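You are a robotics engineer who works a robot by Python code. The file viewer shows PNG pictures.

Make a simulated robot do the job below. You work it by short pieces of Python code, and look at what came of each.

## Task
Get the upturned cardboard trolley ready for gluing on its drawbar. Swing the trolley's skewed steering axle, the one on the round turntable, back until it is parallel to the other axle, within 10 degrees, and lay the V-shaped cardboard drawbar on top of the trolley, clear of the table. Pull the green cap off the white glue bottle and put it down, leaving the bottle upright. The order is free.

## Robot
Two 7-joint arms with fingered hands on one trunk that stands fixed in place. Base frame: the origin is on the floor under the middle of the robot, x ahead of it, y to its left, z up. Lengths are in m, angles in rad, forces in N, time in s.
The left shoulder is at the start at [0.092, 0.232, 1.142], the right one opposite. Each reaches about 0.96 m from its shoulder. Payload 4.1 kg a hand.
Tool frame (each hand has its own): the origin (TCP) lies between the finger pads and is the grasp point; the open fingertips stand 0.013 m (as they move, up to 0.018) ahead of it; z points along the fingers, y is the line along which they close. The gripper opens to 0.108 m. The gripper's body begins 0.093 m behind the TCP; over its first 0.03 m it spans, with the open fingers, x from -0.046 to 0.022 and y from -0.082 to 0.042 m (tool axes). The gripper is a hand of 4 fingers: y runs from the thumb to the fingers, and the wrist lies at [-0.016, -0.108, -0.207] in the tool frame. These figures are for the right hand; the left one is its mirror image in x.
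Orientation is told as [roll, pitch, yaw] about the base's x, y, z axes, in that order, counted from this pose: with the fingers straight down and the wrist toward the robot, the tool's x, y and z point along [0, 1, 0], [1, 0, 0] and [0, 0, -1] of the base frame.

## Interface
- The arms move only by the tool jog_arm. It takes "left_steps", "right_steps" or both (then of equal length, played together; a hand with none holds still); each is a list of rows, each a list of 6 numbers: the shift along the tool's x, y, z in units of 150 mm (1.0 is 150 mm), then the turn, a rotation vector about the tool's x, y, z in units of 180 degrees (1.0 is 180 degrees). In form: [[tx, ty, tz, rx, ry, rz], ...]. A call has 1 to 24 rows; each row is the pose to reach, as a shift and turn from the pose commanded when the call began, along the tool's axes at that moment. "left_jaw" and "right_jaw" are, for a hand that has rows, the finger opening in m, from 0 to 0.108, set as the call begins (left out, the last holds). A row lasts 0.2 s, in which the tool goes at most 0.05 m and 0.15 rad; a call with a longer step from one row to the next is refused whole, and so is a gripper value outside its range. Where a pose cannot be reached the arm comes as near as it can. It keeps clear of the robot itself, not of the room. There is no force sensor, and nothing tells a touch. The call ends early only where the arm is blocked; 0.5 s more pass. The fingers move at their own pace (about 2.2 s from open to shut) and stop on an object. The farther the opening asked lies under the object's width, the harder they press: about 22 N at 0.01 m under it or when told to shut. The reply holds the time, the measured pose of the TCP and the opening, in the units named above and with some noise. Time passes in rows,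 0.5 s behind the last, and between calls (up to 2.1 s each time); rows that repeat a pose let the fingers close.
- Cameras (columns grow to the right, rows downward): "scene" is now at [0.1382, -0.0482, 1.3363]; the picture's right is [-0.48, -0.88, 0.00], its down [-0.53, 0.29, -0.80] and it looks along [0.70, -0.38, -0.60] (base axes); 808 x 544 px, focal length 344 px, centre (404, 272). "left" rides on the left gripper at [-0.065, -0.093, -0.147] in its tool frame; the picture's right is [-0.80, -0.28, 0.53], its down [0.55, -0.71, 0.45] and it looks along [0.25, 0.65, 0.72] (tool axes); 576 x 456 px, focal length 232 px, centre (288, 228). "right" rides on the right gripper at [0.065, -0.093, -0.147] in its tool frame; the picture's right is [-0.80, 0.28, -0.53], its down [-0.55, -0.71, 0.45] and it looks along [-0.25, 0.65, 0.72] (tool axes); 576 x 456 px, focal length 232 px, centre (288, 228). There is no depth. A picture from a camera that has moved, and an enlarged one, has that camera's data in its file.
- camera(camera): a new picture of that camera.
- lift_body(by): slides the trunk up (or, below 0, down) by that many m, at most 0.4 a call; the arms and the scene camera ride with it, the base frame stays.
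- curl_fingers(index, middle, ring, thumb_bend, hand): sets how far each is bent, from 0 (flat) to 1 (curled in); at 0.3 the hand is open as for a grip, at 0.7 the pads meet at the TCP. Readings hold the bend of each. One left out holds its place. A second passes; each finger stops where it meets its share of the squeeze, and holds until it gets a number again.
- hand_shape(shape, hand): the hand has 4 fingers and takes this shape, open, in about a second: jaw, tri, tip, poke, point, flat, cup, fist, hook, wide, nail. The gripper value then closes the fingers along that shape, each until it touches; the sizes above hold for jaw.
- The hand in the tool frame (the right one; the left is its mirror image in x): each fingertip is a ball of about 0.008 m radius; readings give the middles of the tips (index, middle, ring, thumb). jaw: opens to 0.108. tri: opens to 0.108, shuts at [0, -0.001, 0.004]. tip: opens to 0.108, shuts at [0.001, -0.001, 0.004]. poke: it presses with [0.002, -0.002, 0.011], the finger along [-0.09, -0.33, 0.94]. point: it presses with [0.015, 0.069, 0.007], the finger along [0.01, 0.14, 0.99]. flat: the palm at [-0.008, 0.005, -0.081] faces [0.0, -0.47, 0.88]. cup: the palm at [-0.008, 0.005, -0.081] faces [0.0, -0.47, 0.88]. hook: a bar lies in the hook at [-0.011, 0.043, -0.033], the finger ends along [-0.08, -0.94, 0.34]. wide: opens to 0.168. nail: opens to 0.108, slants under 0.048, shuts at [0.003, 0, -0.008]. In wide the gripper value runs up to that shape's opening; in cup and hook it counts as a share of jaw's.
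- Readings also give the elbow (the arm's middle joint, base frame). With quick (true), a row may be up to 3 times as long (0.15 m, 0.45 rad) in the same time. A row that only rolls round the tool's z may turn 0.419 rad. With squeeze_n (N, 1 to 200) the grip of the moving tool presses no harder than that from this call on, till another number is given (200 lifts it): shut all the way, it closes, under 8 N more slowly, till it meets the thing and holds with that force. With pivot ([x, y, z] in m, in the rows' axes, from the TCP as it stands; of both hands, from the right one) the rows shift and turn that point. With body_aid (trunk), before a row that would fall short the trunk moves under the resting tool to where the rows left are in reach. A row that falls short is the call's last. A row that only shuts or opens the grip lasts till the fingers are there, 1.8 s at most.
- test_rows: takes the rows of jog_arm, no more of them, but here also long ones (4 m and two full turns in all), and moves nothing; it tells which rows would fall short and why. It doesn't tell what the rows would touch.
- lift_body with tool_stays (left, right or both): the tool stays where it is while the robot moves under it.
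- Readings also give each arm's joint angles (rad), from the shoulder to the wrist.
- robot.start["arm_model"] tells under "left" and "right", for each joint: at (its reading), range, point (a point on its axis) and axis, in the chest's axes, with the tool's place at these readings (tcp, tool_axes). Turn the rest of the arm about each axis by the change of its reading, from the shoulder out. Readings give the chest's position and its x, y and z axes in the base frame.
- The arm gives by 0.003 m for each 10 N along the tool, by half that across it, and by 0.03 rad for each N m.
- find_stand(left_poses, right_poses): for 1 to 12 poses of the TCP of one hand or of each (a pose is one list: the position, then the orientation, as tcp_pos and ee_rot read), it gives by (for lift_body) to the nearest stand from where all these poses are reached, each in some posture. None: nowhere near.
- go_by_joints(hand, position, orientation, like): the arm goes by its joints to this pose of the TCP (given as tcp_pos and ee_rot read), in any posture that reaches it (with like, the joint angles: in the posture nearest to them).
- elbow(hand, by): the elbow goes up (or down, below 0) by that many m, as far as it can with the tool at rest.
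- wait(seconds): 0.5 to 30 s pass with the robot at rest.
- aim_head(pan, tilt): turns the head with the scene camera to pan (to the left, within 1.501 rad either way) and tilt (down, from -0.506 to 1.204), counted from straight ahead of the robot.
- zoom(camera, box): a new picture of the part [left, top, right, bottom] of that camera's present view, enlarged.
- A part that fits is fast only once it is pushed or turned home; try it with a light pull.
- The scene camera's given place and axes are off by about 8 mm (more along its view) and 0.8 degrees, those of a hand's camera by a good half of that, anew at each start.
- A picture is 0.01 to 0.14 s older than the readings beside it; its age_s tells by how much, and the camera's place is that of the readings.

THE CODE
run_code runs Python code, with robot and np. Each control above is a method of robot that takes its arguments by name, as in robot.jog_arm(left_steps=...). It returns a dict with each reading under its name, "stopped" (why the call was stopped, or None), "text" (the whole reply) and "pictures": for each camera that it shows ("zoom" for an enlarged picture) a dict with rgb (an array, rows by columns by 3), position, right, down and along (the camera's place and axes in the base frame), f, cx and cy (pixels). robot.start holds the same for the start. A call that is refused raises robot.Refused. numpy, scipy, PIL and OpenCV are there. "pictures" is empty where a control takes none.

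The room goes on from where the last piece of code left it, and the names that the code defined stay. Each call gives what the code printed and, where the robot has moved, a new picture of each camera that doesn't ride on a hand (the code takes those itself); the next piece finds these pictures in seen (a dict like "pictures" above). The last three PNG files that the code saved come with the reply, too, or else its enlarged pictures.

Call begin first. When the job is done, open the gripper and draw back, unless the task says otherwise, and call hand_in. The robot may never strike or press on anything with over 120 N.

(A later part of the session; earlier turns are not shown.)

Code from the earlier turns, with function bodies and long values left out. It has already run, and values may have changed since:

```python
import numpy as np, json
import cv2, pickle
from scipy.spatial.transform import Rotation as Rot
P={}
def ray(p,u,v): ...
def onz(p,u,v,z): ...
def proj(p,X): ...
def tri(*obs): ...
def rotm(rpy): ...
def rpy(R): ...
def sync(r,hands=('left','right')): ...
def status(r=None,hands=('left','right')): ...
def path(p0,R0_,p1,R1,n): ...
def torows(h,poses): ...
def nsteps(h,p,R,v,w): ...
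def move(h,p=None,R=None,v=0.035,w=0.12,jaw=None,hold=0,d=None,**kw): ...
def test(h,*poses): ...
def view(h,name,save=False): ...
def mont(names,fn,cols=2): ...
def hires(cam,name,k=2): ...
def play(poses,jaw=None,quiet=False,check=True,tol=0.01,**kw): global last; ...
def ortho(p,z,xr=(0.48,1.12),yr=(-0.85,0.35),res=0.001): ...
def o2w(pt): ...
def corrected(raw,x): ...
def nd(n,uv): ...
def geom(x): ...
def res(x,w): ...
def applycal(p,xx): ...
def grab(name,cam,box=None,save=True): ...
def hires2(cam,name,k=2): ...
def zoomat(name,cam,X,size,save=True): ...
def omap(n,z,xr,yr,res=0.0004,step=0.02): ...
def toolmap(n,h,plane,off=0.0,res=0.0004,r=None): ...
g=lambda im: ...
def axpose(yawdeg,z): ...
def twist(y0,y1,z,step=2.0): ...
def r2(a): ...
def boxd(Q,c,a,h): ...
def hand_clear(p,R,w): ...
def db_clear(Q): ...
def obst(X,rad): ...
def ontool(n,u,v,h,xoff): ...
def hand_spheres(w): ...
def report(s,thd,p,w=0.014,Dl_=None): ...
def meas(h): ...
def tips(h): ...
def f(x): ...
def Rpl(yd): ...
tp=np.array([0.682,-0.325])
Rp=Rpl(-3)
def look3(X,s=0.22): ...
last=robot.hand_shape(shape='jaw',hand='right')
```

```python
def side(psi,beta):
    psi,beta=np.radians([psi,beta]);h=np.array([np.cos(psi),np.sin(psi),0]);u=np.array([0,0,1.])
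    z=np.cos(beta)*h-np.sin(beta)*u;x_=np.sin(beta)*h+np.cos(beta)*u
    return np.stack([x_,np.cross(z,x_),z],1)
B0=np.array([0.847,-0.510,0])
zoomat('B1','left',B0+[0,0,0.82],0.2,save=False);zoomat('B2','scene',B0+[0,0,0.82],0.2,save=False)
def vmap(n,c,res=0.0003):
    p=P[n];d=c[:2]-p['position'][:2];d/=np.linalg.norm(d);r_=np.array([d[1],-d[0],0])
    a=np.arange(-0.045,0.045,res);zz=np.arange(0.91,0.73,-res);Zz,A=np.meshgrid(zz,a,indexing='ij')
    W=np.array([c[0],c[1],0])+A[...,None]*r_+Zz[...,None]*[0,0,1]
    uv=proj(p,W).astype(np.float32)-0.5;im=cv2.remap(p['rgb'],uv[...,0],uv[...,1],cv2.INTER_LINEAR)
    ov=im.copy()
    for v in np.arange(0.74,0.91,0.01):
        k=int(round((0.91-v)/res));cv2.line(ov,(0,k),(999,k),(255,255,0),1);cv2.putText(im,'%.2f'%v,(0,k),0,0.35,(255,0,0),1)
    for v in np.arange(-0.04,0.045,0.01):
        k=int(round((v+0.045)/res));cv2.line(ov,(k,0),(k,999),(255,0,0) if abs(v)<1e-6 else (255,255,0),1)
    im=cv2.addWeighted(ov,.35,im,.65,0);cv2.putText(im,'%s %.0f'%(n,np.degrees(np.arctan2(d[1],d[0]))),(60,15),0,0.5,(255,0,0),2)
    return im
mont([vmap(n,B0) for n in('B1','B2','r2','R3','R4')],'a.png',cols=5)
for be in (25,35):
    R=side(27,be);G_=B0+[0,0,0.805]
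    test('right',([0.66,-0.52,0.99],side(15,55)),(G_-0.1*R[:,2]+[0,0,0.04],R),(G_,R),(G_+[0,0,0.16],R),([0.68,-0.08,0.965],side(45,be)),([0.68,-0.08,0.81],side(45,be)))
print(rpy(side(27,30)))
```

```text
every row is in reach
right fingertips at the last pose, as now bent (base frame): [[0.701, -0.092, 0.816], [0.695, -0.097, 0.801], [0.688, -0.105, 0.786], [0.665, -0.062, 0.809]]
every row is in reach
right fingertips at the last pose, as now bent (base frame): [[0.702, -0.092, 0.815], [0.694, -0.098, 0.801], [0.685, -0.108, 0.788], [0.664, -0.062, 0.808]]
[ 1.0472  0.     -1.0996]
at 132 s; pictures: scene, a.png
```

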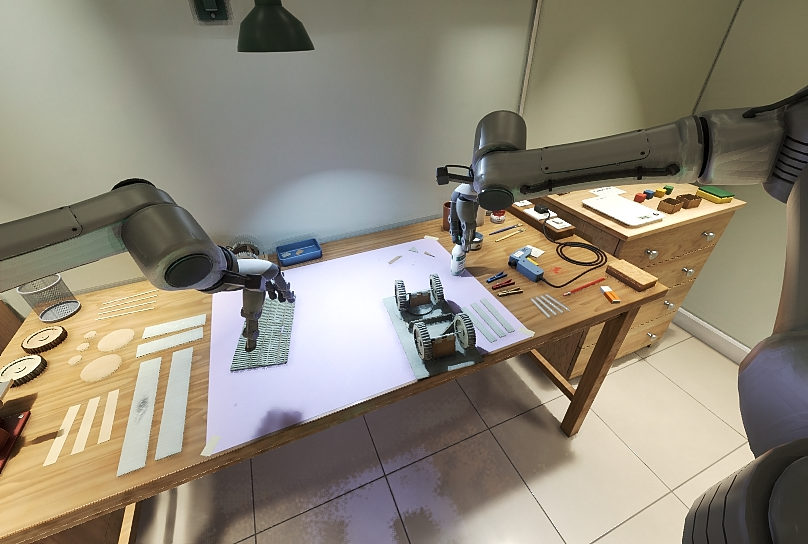

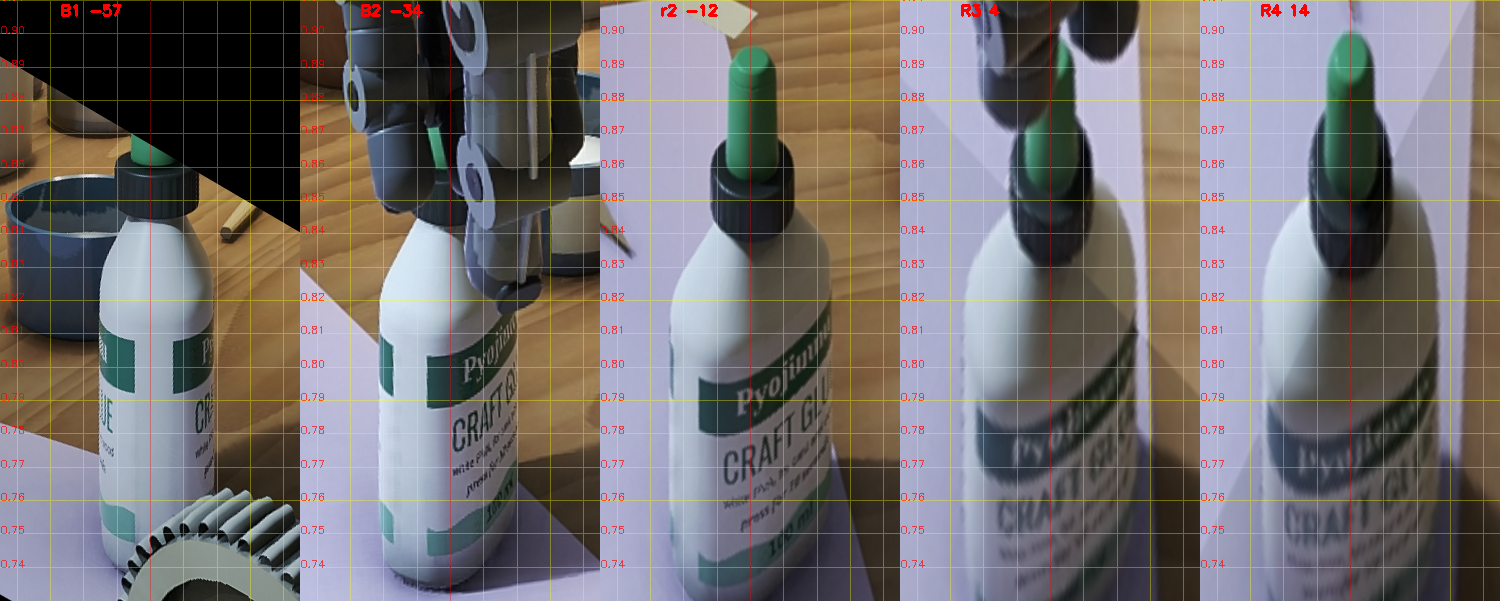

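```python
B0=np.array([0.8455,-0.510,0]);RB=side(31,30)
GB=B0+[0,0,0.80]-0.0035*RB[:,2]
last=robot.hand_shape(shape='tri',hand='right')
move('right',[0.68,-0.53,0.99],side(20,55),jaw=0.088,w=0.1)
move('right',GB-0.08*RB[:,2]+[0,0,0.06],RB,w=0.1,v=0.025)
move('right',GB-0.06*RB[:,2],RB,v=0.015,hold=1)
print(last['right_fingertips'])
zoomat('E1','right',B0+[0,0,0.82],0.25,save=False);zoomat('E2','scene',B0+[-0.08,0,0.82],0.5,save=False);zoomat('E3','left',B0+[-0.08,0,0.82],0.45,save=False)
mont([g(P[n]['rgb']) for n in('E1','E2','E3')],'a.png')
```

```text
right pos [ 0.6794 -0.5316  0.9907] err [-0.6 -1.6  0.7] rot [0.61, 0.005, -1.224] rerr [ 0.004  0.003 -0.002] w 0.0886 
    q [1.375, 1.66, -1.621, 1.99, 0.74, -1.005, 2.464] elb [0.2016, -0.5941, 1.2216]
t 135.7 stopped None chest [0.0049, -0.0017, 1.12]
right pos [ 0.7835 -0.548   0.9019] err [-0.  -0.8  0.1] rot [1.049, 0.004, -1.033] rerr [ 0.004  0.001 -0.003] w 0.0886 
    q [0.763, 1.368, -1.176, 1.408, -0.07, -0.342, 3.033] elb [0.2386, -0.5856, 1.0814]
t 138.0 stopped None chest [0.0036, -0.0013, 1.1187]
right pos [ 0.7976 -0.5397  0.8309] err [-0.8 -1.4 -0.9] rot [1.047, 0.004, -1.034] rerr [ 0.003  0.002 -0.004] w 0.0886 
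    q [0.55, 1.119, -0.824, 1.279, -0.014, -0.349, 2.686] elb [0.2447, -0.5567, 0.9816]
t 139.8 stopped None chest [0.0037, -0.0012, 1.1182]
[[0.0095, 0.0509, 0.0047], [-0.0085, 0.0529, 0.0036], [-0.0269, -0.0068, -0.0603], [-0.0061, -0.0512, 0.0031]]
at 140 s; pictures: scene, a.png
```

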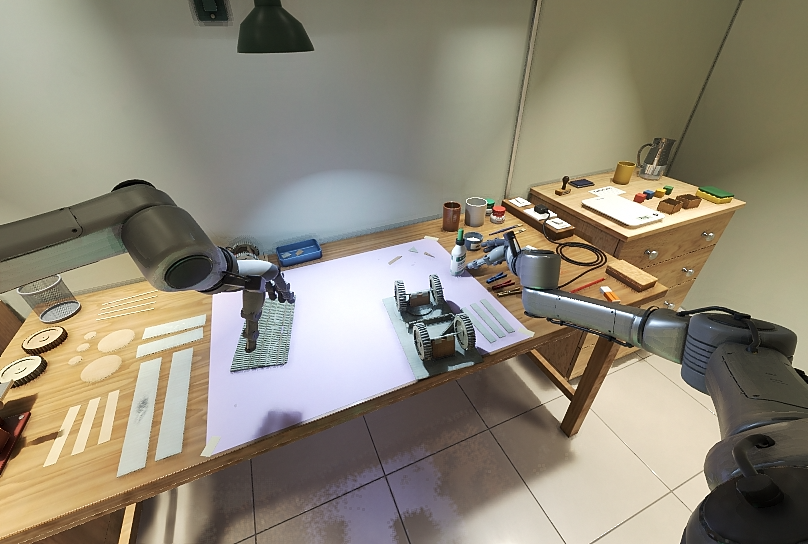

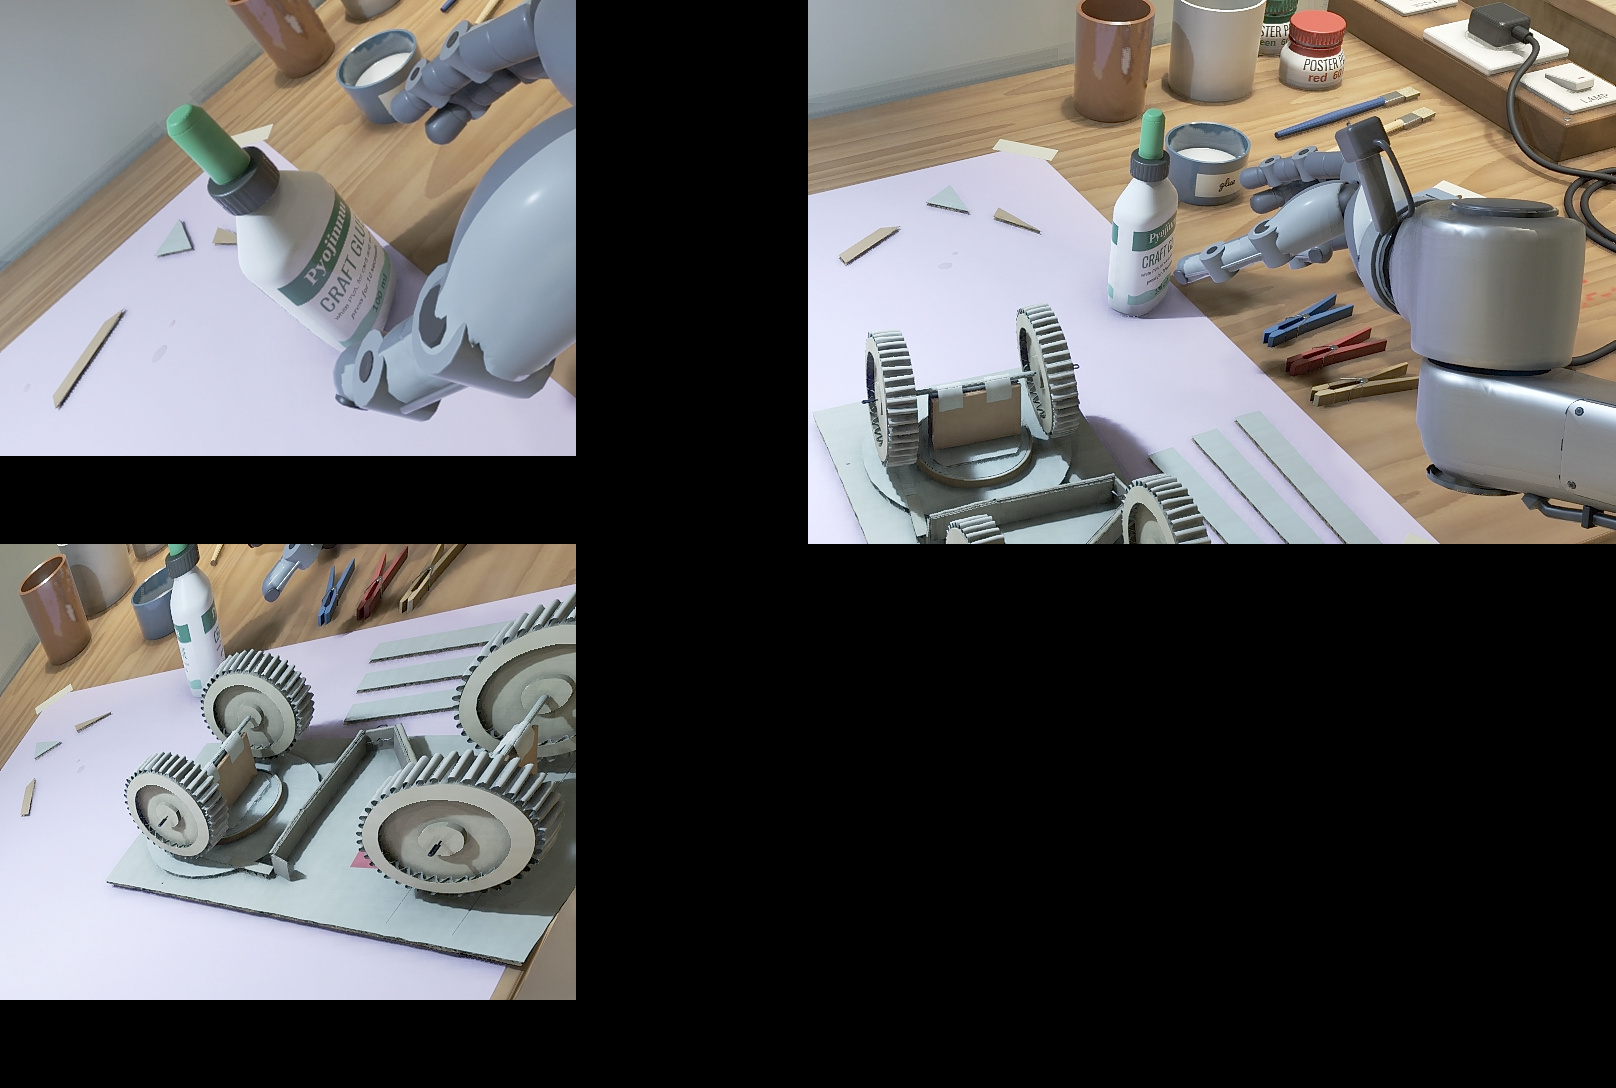

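```python
AM=robot.start['arm_model']
def fk(h,q=None,r=None):
    r=r or last; m=AM[h]; q=np.array(r[h+'_joint angles'] if q is None else q)
    T=np.eye(4);pts=[];axs=[]
    for i in range(7):
        a=np.array(m['axis'][i]);a/=np.linalg.norm(a);p=np.array(m['point'][i])
        pts.append(T[:3,:3]@p+T[:3,3]);axs.append(T[:3,:3]@a)
        Rr=Rot.from_rotvec(a*(q[i]-m['at'][i])).as_matrix();Ti=np.eye(4);Ti[:3,:3]=Rr;Ti[:3,3]=p-Rr@p;T=T@Ti
    pts.append(T[:3,:3]@m['tcp']+T[:3,3])
    Cx=np.array(r['chest axes']).T;c=np.array(r['chest position'])
    return np.array(pts)@Cx.T+c,np.array(axs)@Cx.T
pts,axs=fk('right');print(pts[-3:],axs[5])
for s in np.arange(-0.13,0.131,0.02): print(round(s,2),(pts[5]+s*axs[5]).round(3),proj('E2',pts[5]+s*axs[5]).round())
print('top',tri(('E1',181,119),('E2',346,113),('s2',371,126)))
mont([vmap('E1',B0),vmap('E2',B0)],'a.png')
```

```text
[[ 0.5771 -0.5402  0.9244]
 [ 0.6267 -0.5491  0.9026]
 [ 0.7936 -0.537   0.8357]] [ 0.3659 -0.1911  0.9108]
-0.13 [ 0.529 -0.515  0.806] [669. 532.]
-0.11 [ 0.537 -0.519  0.824] [672. 495.]
-0.09 [ 0.544 -0.523  0.842] [676. 456.]
-0.07 [ 0.551 -0.527  0.861] [679. 418.]
-0.05 [ 0.559 -0.531  0.879] [683. 379.]
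-0.03 [ 0.566 -0.534  0.897] [687. 340.]
-0.01 [ 0.573 -0.538  0.915] [690. 300.]
0.01 [ 0.581 -0.542  0.934] [694. 260.]
0.03 [ 0.588 -0.546  0.952] [698. 220.]
0.05 [ 0.595 -0.55   0.97 ] [702. 179.]
0.07 [ 0.603 -0.554  0.988] [705. 138.]
0.09 [ 0.61  -0.557  1.006] [709.  96.]
0.11 [ 0.617 -0.561  1.025] [713.  54.]
0.13 [ 0.625 -0.565  1.043] [717.  11.]
top (array([ 0.8502, -0.5109,  0.8908]), array([0.0021, 0.0007, 0.0014]))
at 140 s; pictures: a.png
```

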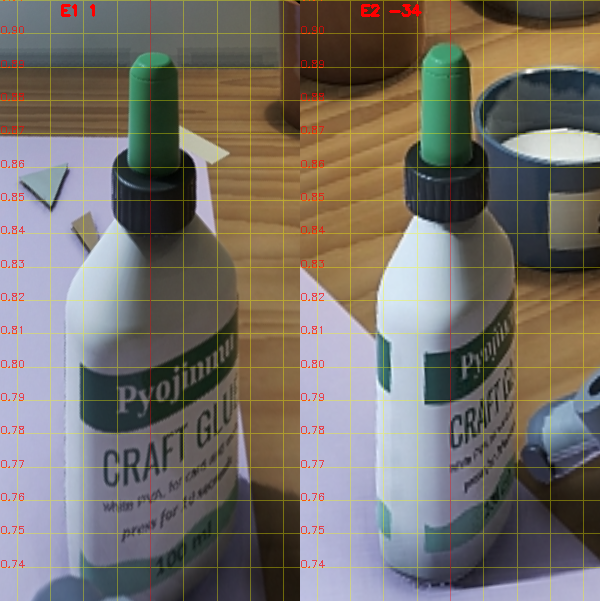

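```python
B0=np.array([0.847,-0.511,0]);GB=B0+[0.001,0.001,0.803]-0.0035*RB[:,2]
move('right',GB,RB,v=0.01,hold=1)
move('right',jaw=0.066,hold=2)
print(tips('right'), tips('right')[[0,1,3,3]].mean(0))
zoomat('E1','right',B0+[0,0,0.82],0.2,save=False);zoomat('E2','scene',B0+[0,0,0.82],0.25,save=False)
mont([g(P[n]['rgb']) for n in('E1','E2')],'a.png')
```

```text
right pos [ 0.845  -0.5132  0.8038] err [-0.4 -1.6 -1. ] rot [1.05, 0.001, -1.033] rerr [ 0.002 -0.002 -0.003] w 0.0886 
    q [0.632, 0.937, -0.798, 1.079, 0.009, -0.323, 2.55] elb [0.2889, -0.509, 0.9469]
t 141.7 stopped None chest [0.0039, -0.001, 1.1192]
right pos [ 0.8449 -0.5132  0.8036] err [-0.5 -1.6 -1.2] rot [1.05, 0.003, -1.033] rerr [ 0.004 -0.001 -0.003] w 0.0664 
    q [0.632, 0.937, -0.798, 1.079, 0.009, -0.323, 2.55] elb [0.2889, -0.509, 0.9469]
t 143.3 stopped None chest [0.0039, -0.001, 1.1192]
[[ 0.8738 -0.5442  0.809 ]
 [ 0.8645 -0.5489  0.7931]
 [ 0.785  -0.541   0.8103]
 [ 0.8241 -0.4768  0.7993]] [ 0.8466 -0.5117  0.8002]
at 143 s; pictures: scene, a.png
```

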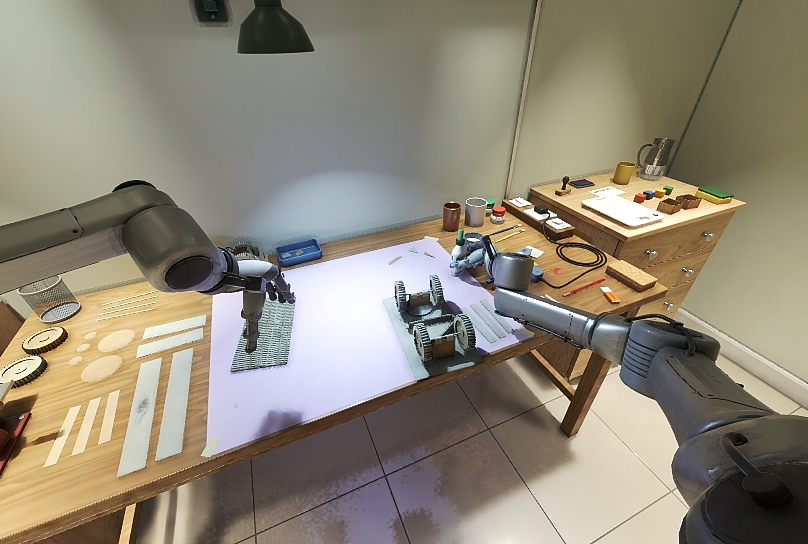

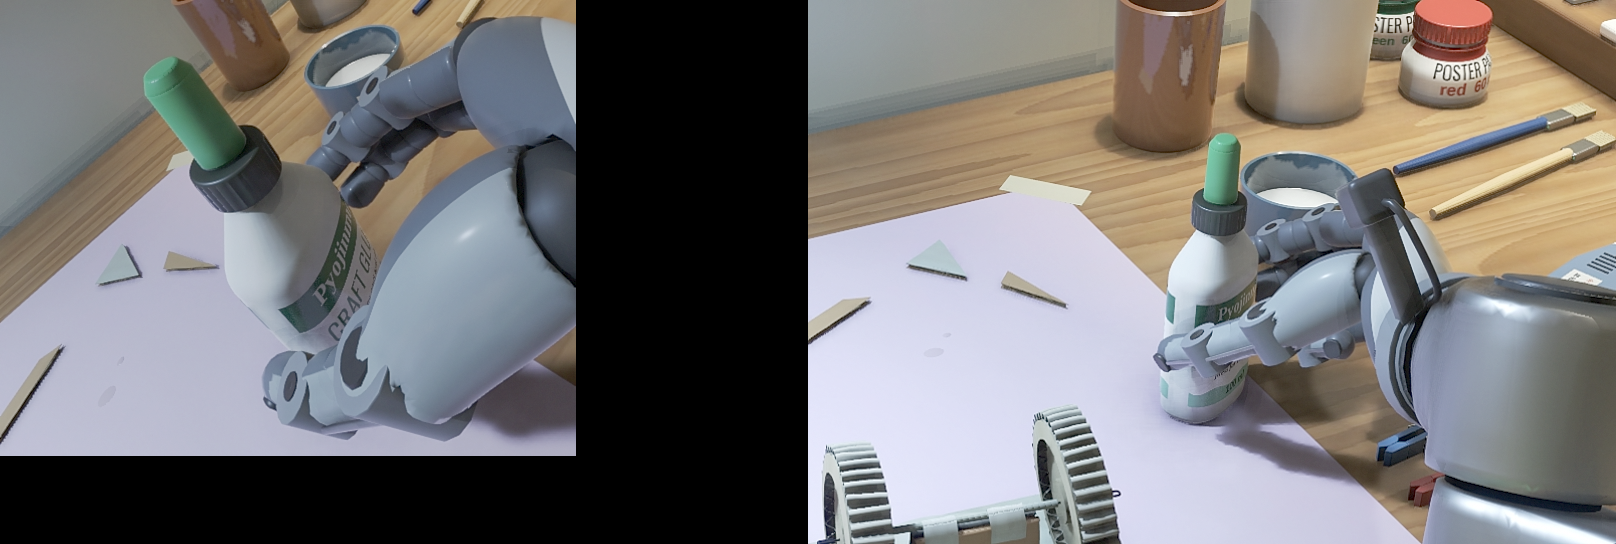

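```python
move('right',jaw=0.03,hold=5,squeeze_n=20)
print(last['right_fingertips'],last['right_bend'])
GBm=meas('right')
zoomat('F1','right',B0+[0,0,0.82],0.2,save=False);zoomat('F2','scene',B0+[0,0,0.82],0.25,save=False)
move('right',d=[0,0,0.015],v=0.005,hold=1)
zoomat('F3','right',B0+[0,0,0.835],0.2,save=False);zoomat('F4','scene',B0+[0,0,0.82],0.25,save=False)
mont([g(P[n]['rgb']) for n in('F1','F2','F3','F4')],'a.png')
```

```text
right pos [ 0.8449 -0.5132  0.8034] err [-0.5 -1.6 -1.4] rot [1.046, 0.005, -1.035] rerr [ 0.004  0.004 -0.005] w 0.0432 
    q [0.632, 0.937, -0.798, 1.079, 0.009, -0.323, 2.55] elb [0.2889, -0.509, 0.9469]
t 145.6 stopped None chest [0.004, -0.0011, 1.1192]
[[0.0107, 0.0298, 0.0045], [-0.0087, 0.0307, 0.0025], [-0.0273, -0.0055, -0.0708], [-0.0022, -0.0314, 0.0026]] [0.53, 0.53, 1.0, 0.55]
right pos [ 0.8438 -0.5121  0.8208] err [-1.6 -0.5  1. ] rot [1.046, 0.005, -1.035] rerr [ 0.004  0.004 -0.005] w 0.0428 
    q [0.642, 0.972, -0.815, 1.126, 0.047, -0.351, 2.541] elb [0.2884, -0.5172, 0.9594]
t 146.9 stopped None chest [0.0041, -0.0012, 1.1192]
at 147 s; pictures: scene, a.png
```

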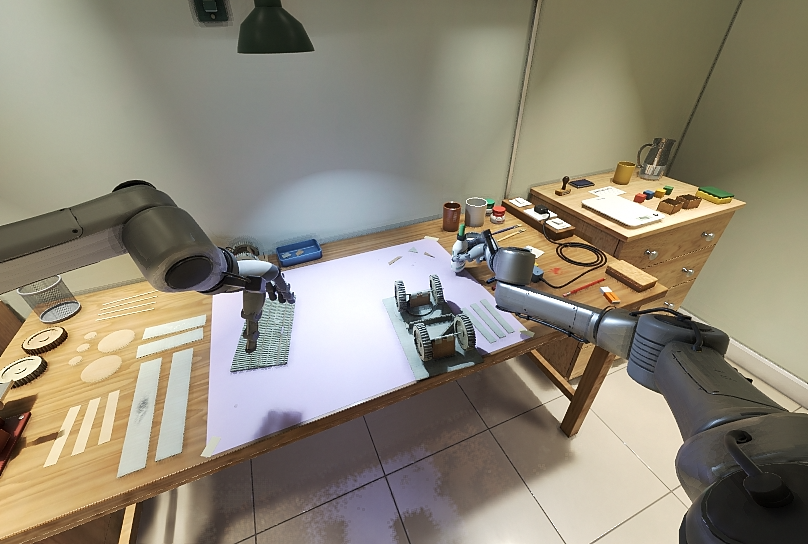

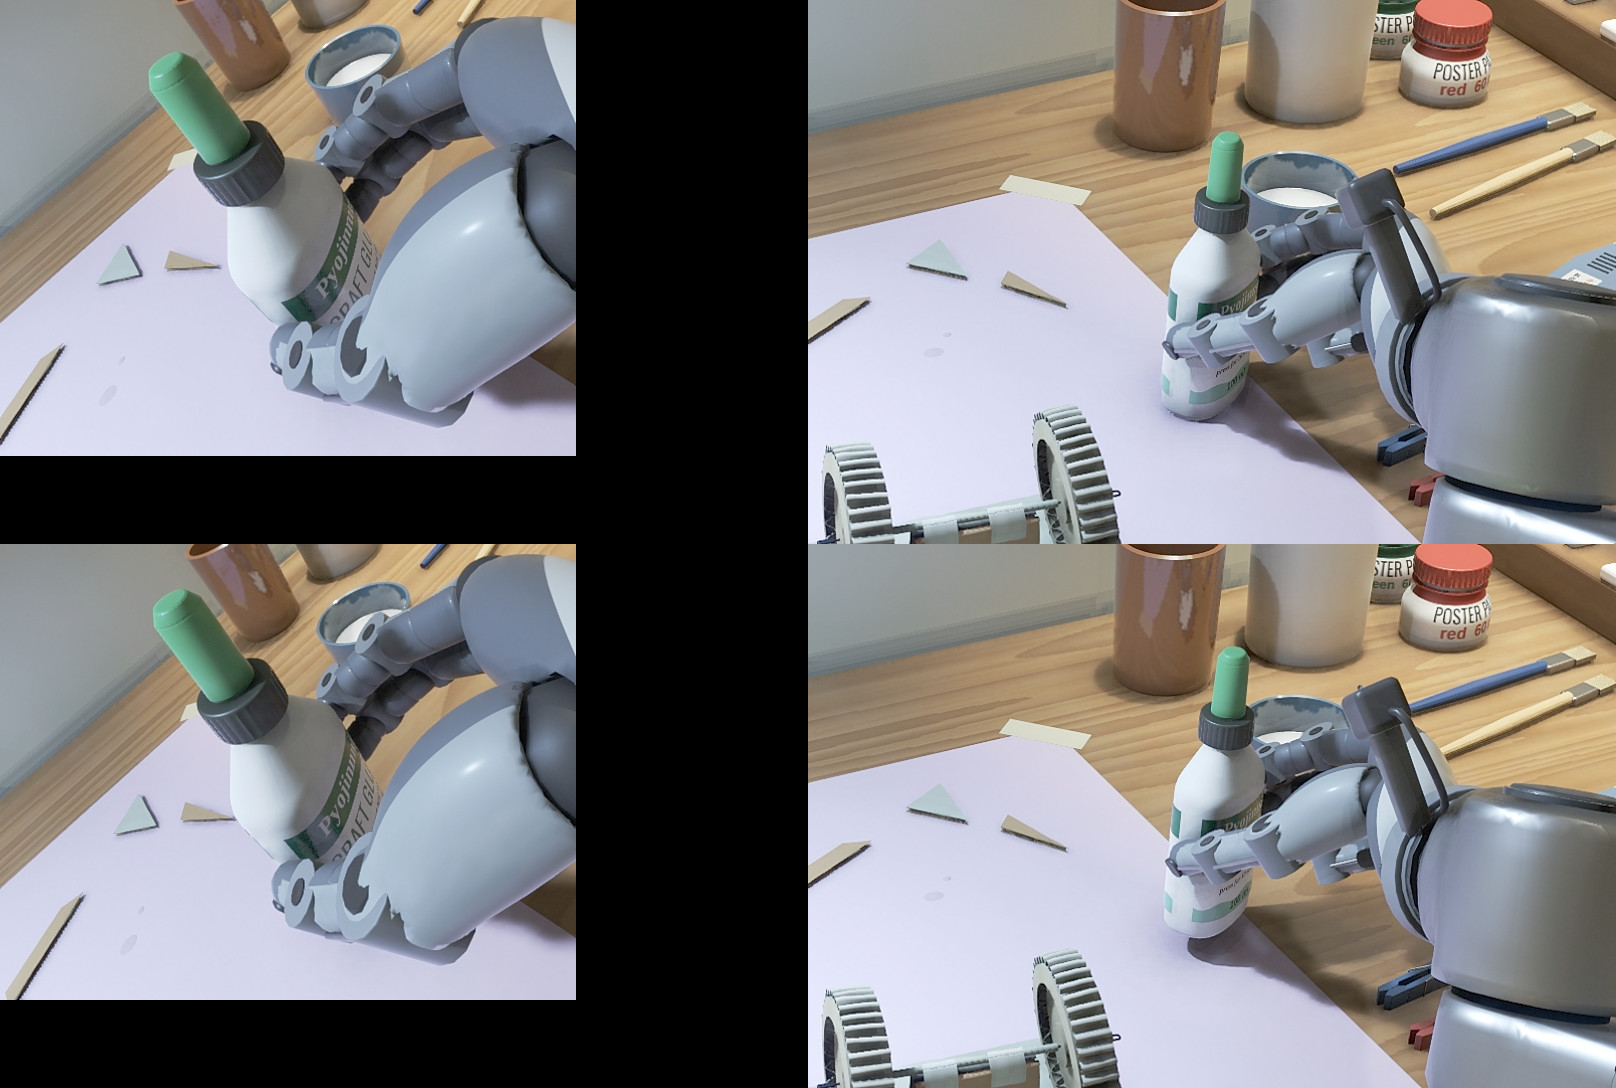

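```python
move('left',[0.60,0.18,1.05],rotm([0,0,-0.5]))
last=robot.hand_shape(shape='tri',hand='left')
GH=np.array([0.68,-0.09,0.82]);RH=side(45,30)
test('right',([0.82,-0.51,0.97],RB),([0.70,-0.3,0.98],side(38,30)),([0.68,-0.09,0.97],RH),(GH,RH))
move('right',[0.845,-0.511,0.88],RB,v=0.015)
move('right',[0.82,-0.51,0.97],RB,v=0.02)
move('right',[0.68,-0.09,0.97],RH,v=0.025)
zoomat('F4','scene',[0.66,-0.15,0.9],0.5)
```

```text
left pos [0.5983 0.1813 1.052 ] err [-1.7  1.3  2. ] rot [-0.001, -0.003, -0.505] rerr [-0.002 -0.002 -0.005] w 0.108 
    q [1.464, 1.285, -1.094, 1.834, -1.587, 1.126, -2.707] elb [0.3268, 0.528, 1.2147]
t 149.6 stopped None chest [0.0039, -0.0012, 1.1193]
every row is in reach
right fingertips at the last pose, as now bent (base frame): [[0.707, -0.106, 0.828], [0.701, -0.114, 0.811], [0.623, -0.14, 0.833], [0.659, -0.068, 0.817]]
right pos [ 0.8435 -0.5125  0.8811] err [-1.5 -1.5  1.1] rot [1.046, 0.003, -1.035] rerr [ 0.002  0.003 -0.005] w 0.0431 
    q [0.726, 1.1, -0.909, 1.26, 0.185, -0.431, 2.538] elb [0.2878, -0.5377, 1.0079]
t 152.0 stopped None chest [0.0048, -0.0015, 1.1174]
right pos [ 0.8201 -0.511   0.9707] err [ 0.1 -1.   0.7] rot [1.046, 0.003, -1.035] rerr [ 0.002  0.003 -0.005] w 0.0428 
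    q [0.801, 1.288, -0.949, 1.496, 0.361, -0.552, 2.503] elb [0.2643, -0.5751, 1.0742]
t 153.5 stopped None chest [0.004, -0.0017, 1.1182]
right pos [ 0.6809 -0.0925  0.9716] err [ 0.9 -2.5  1.6] rot [1.045, 0.003, -0.787] rerr [ 0.001  0.004 -0.002] w 0.043 
    q [0.878, 0.822, -1.049, 2.182, 0.044, -1.421, 2.606] elb [0.3634, -0.4566, 0.9769]
t 158.3 stopped None chest [0.0044, 0.0002, 1.1182]
at 158 s; pictures: scene, F4.png
```

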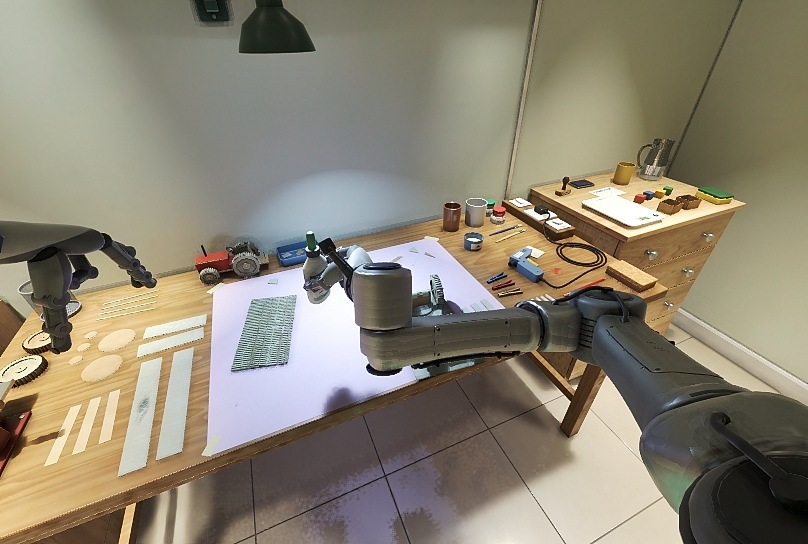

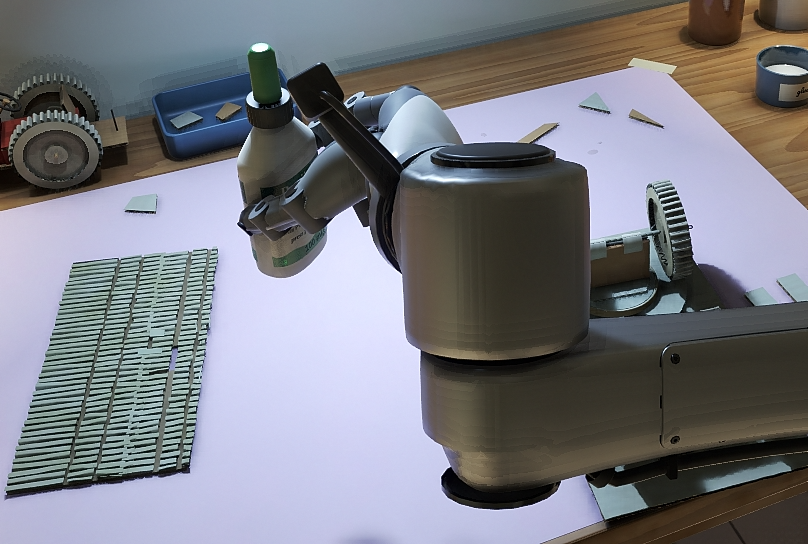

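```python
move('right',GH+[0,0,0.05],RH,v=0.02)
print(fk('right')[0][3:])
move('right',GH,RH,v=0.015,hold=1)
print(fk('right')[0][3:])
RL=rotm([0,0,np.radians(-40)])
test('left',([0.68,-0.09,1.02],RL),([0.68,-0.09,0.895],RL),([0.68,-0.09,0.97],RL),([0.62,0.0,0.97],RL),([0.62,0.0,0.77],RL))
move('left',[0.68,-0.05,1.03],RL,jaw=0.045)
move('left',[0.68,-0.08,0.985],RL,v=0.02,hold=1)
X=[0.683,-0.088,0.885]
zoomat('E1','right',X,0.14,save=False);zoomat('E2','scene',X,0.2,save=False);zoomat('E3','left',X,0.18,save=False)
mont([g(P[n]['rgb']) for n in('E1','E2','E3')],'a.png')
```

```text
right pos [ 0.6795 -0.0919  0.8689] err [-0.5 -1.9 -1.1] rot [1.045, 0.002, -0.787] rerr [-0.     0.003 -0.002] w 0.0431 
    q [0.693, 0.737, -1.082, 2.033, -0.182, -1.267, 2.623] elb [0.3244, -0.4455, 0.9049]
t 159.8 stopped None chest [0.0062, -0.0005, 1.1169]
[[ 0.3265 -0.4462  0.9086]
 [ 0.3808 -0.3513  0.8942]
 [ 0.4696 -0.1459  0.9615]
 [ 0.5199 -0.1425  0.9397]
 [ 0.6788 -0.0905  0.8724]]
right pos [ 0.6793 -0.0898  0.8196] err [-0.7  0.2 -0.4] rot [1.045, 0.003, -0.787] rerr [ 0.001  0.004 -0.002] w 0.0431 
    q [0.592, 0.675, -1.061, 1.932, -0.288, -1.173, 2.618] elb [0.2972, -0.4333, 0.873]
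t 161.3 stopped None chest [0.0039, 0.0001, 1.1173]
[[ 0.2991 -0.4335  0.8735]
 [ 0.3592 -0.3434  0.8526]
 [ 0.4668 -0.1445  0.9117]
 [ 0.5171 -0.1412  0.8898]
 [ 0.676  -0.0892  0.8224]]
every row is in reach
left fingertips at the last pose, as now bent (base frame): [[0.658, -0.047, 0.767], [0.672, -0.032, 0.767], [0.629, 0.026, 0.831], [0.576, 0.045, 0.769]]
left pos [ 0.677  -0.0491  1.0291] err [-3.   0.9 -0.9] rot [0.001, 0.004, -0.701] rerr [ 0.003  0.002 -0.003] w 0.0438 
    q [1.611, 0.67, -1.171, 1.354, -1.679, 1.122, -2.78] elb [0.4572, 0.3334, 1.2005]
t 163.2 stopped None chest [0.0057, -0.0017, 1.1184]
left pos [ 0.6788 -0.0785  0.985 ] err [-1.2  1.5  0. ] rot [0.002, -0.001, -0.699] rerr [ 0.001 -0.002 -0.001] w 0.045 
    q [1.58, 0.595, -1.208, 1.332, -1.747, 1.063, -2.73] elb [0.4668, 0.3057, 1.1786]
t 164.5 stopped None chest [0.0054, -0.0012, 1.1184]
at 165 s; pictures: scene, a.png
```

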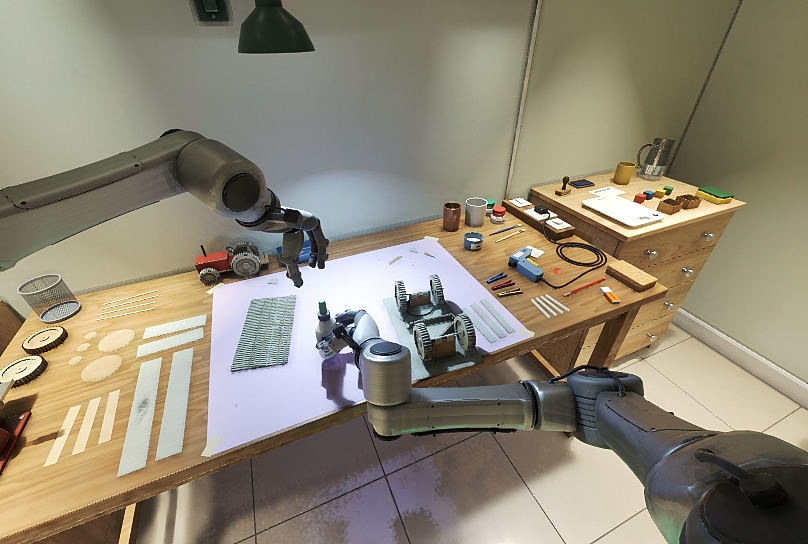

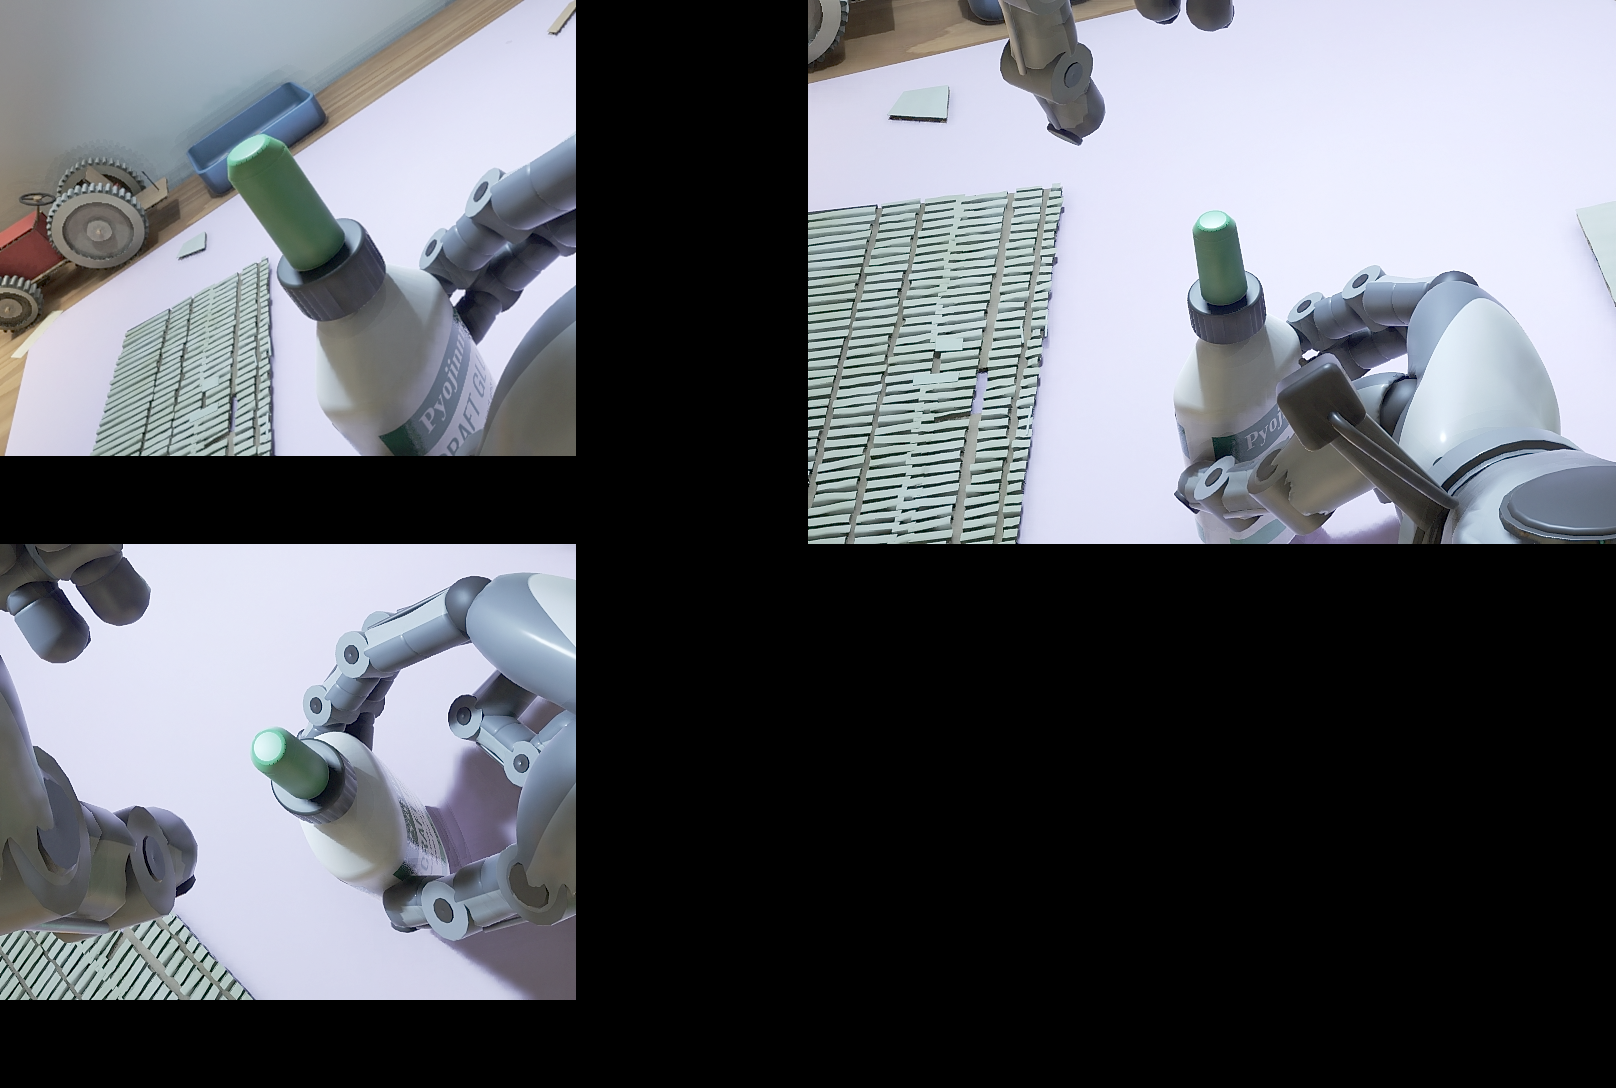

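```python
ct=tri(('E1',247,148),('E2',405,220),('E3',268,203));cb=tri(('E1',319,252),('E2',416,291),('E3',309,234))
print(ct,cb,(ct[0]-cb[0])/np.linalg.norm(ct[0]-cb[0]))
print(tri(('E1',247,148),('E3',268,203)),tri(('E1',319,252),('E3',309,234)))
print(last['left_fingertips'])
cm=0.55*ct[0]+0.45*cb[0]
move('left',np.r_[cm[:2]+[0.001,-0.001],ct[0][2]+0.02],RL,v=0.015,jaw=0.035,hold=1)
print(tips('left'))
zoomat('E1','right',X,0.14,save=False);zoomat('E2','scene',X,0.2,save=False);zoomat('E3','left',X,0.14,save=False)
mont([g(P[n]['rgb']) for n in('E1','E2','E3')],'a.png')
```

```text
(array([ 0.6815, -0.0911,  0.9086]), array([0.0007, 0.0012, 0.0006])) (array([ 0.6804, -0.0901,  0.878 ]), array([0.0013, 0.0018, 0.0006])) [ 0.034  -0.0313  0.9989]
(array([ 0.6811, -0.0914,  0.9081]), array([0.0002, 0.0002])) (array([ 0.6804, -0.0904,  0.8766]), array([0.0003, 0.0003]))
[[-0.0091, 0.0289, 0.0039], [0.0091, 0.0307, 0.0035], [0.0272, -0.0077, -0.0598], [0.0028, -0.0307, 0.0032]]
left pos [ 0.6778 -0.0923  0.93  ] err [-4.2 -0.6  1.4] rot [0.002, -0.001, -0.699] rerr [ 0.001 -0.002 -0.001] w 0.0362 
    q [1.522, 0.543, -1.25, 1.314, -1.817, 0.995, -2.698] elb [0.471, 0.2941, 1.1505]
t 166.0 stopped None chest [0.0054, -0.0013, 1.1184]
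[[ 0.6912 -0.1155  0.9262]
 [ 0.7037 -0.1014  0.9261]
 [ 0.6893 -0.0666  0.9898]
 [ 0.6592 -0.0737  0.9275]]
at 166 s; pictures: scene, a.png
```

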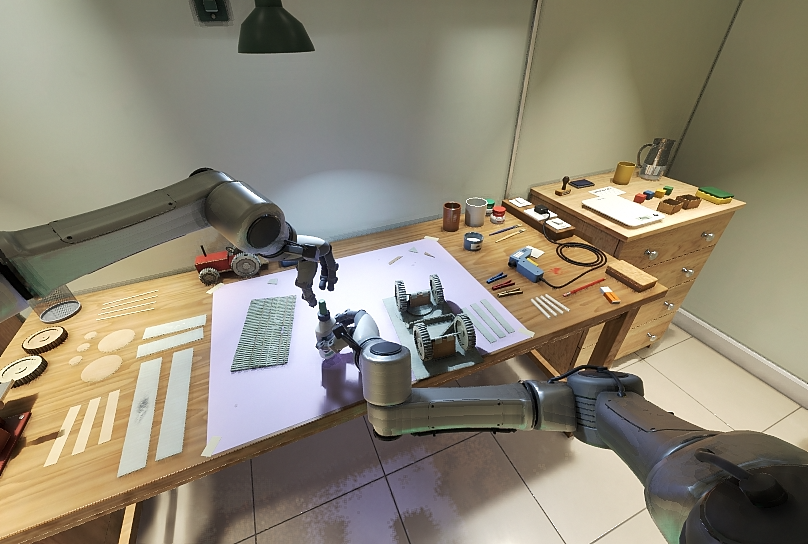

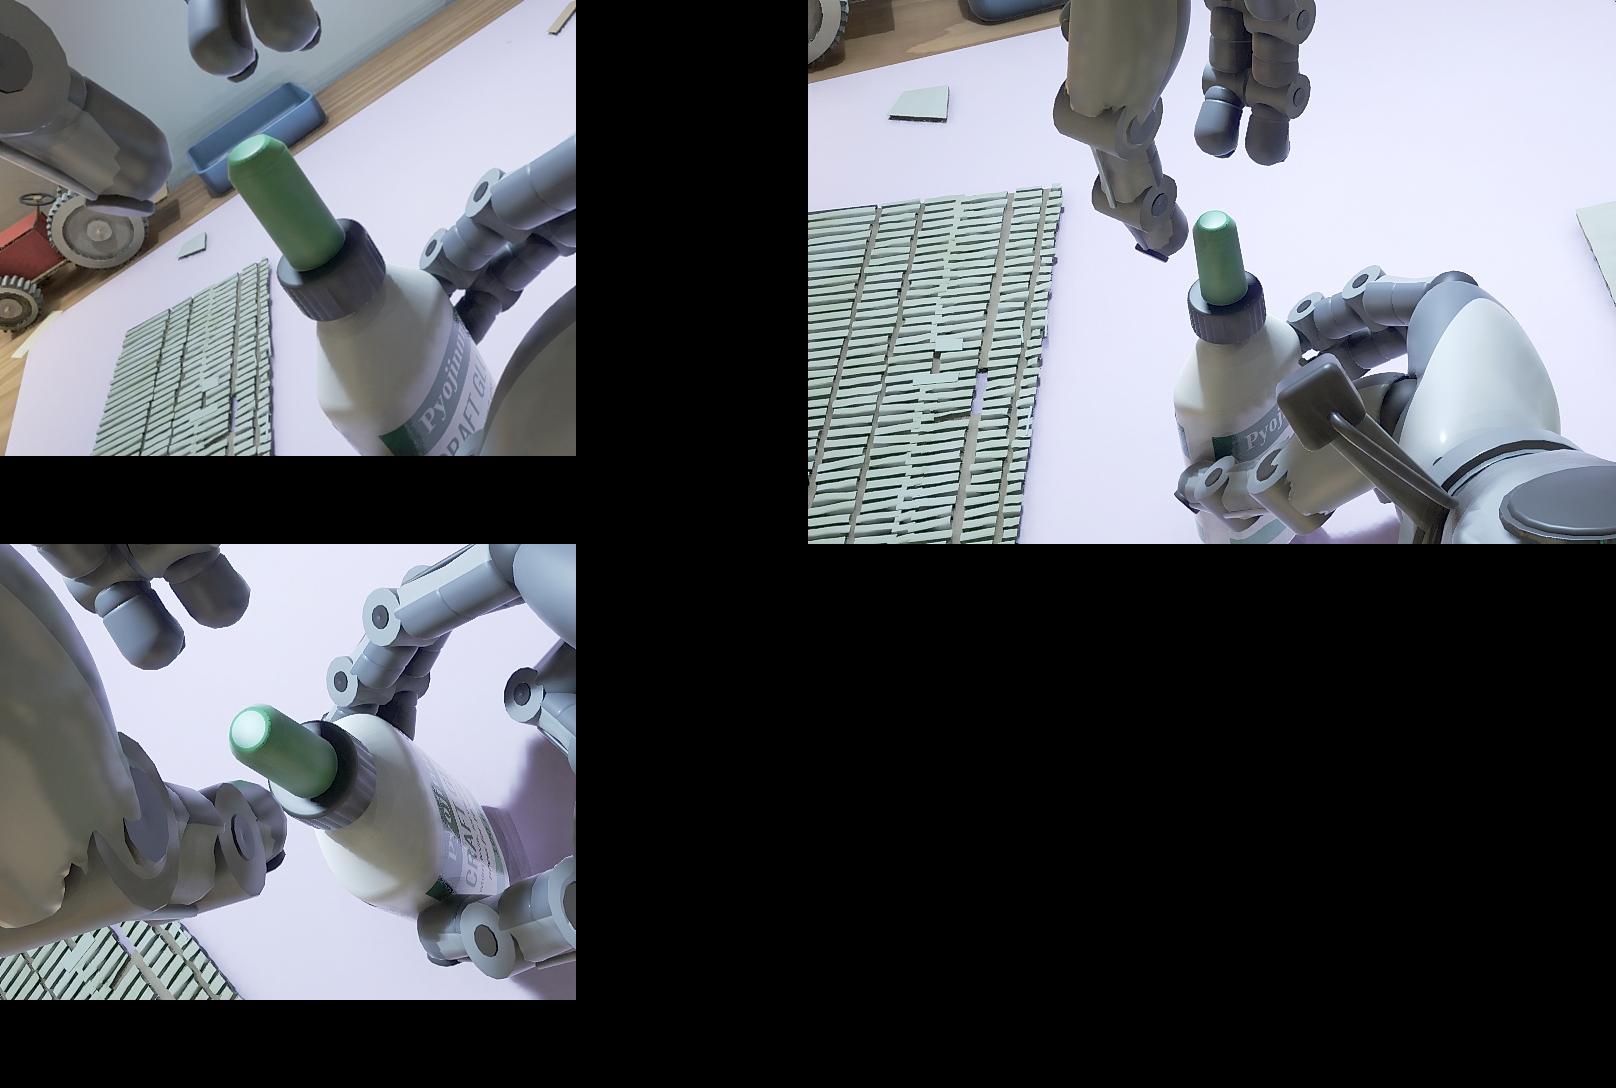

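```python
def servo(h,tgt,n=3,tol=0.0009):
    for i in range(n):
        e=np.array(tgt)-meas(h)[0]
        if np.linalg.norm(e)<tol: break
        move(h,d=0.8*e,v=0.004,hold=1,quiet=True)
    status(hands=[h])
tg=np.array([0.681,-0.091,0.8975])
move('left',tg+[0.002,0,0],RL,v=0.008,hold=1)
servo('left',tg)
move('left',jaw=0.022,hold=2)
print(tips('left'),tips('left')[[0,1,3,3]].mean(0))
def look4():
    zoomat('E1','right',X,0.14,save=False);zoomat('E2','scene',X,0.2,save=False);zoomat('E3','left',X,0.14,save=False)
    mont([g(P[n]['rgb']) for n in('E1','E2','E3')],'a.png')
look4()
```

```text
left pos [ 0.6807 -0.0903  0.8993] err [-2.3  0.7  1.8] rot [0.002, -0.001, -0.699] rerr [ 0.001 -0.002 -0.001] w 0.0362 
    q [1.484, 0.531, -1.272, 1.311, -1.852, 0.956, -2.69] elb [0.4721, 0.2952, 1.1306]
t 167.5 stopped None chest [0.0055, -0.0013, 1.1184]
left pos [ 0.6812 -0.092   0.8971] err [-2.3  0.4  1. ] rot [0.002, -0.001, -0.699] rerr [ 0.001 -0.002 -0.001] w 0.0362 
    q [1.484, 0.527, -1.274, 1.307, -1.854, 0.955, -2.686] elb [0.473, 0.2965, 1.1312]
t 170.4 stopped None chest [0.0055, -0.0013, 1.1184]
left pos [ 0.6811 -0.092   0.8971] err [-2.4  0.4  1. ] rot [0.002, -0.001, -0.699] rerr [ 0.001 -0.002 -0.001] w 0.0205 
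    q [1.484, 0.527, -1.274, 1.307, -1.854, 0.955, -2.686] elb [0.473, 0.2965, 1.1312]
t 172.1 stopped None chest [0.0055, -0.0014, 1.1184]
[[ 0.6892 -0.1106  0.8928]
 [ 0.701  -0.0958  0.893 ]
 [ 0.6932 -0.0674  0.9569]
 [ 0.6665 -0.0785  0.8948]] [ 0.6808 -0.0909  0.8939]
at 172 s; pictures: scene, a.png
```

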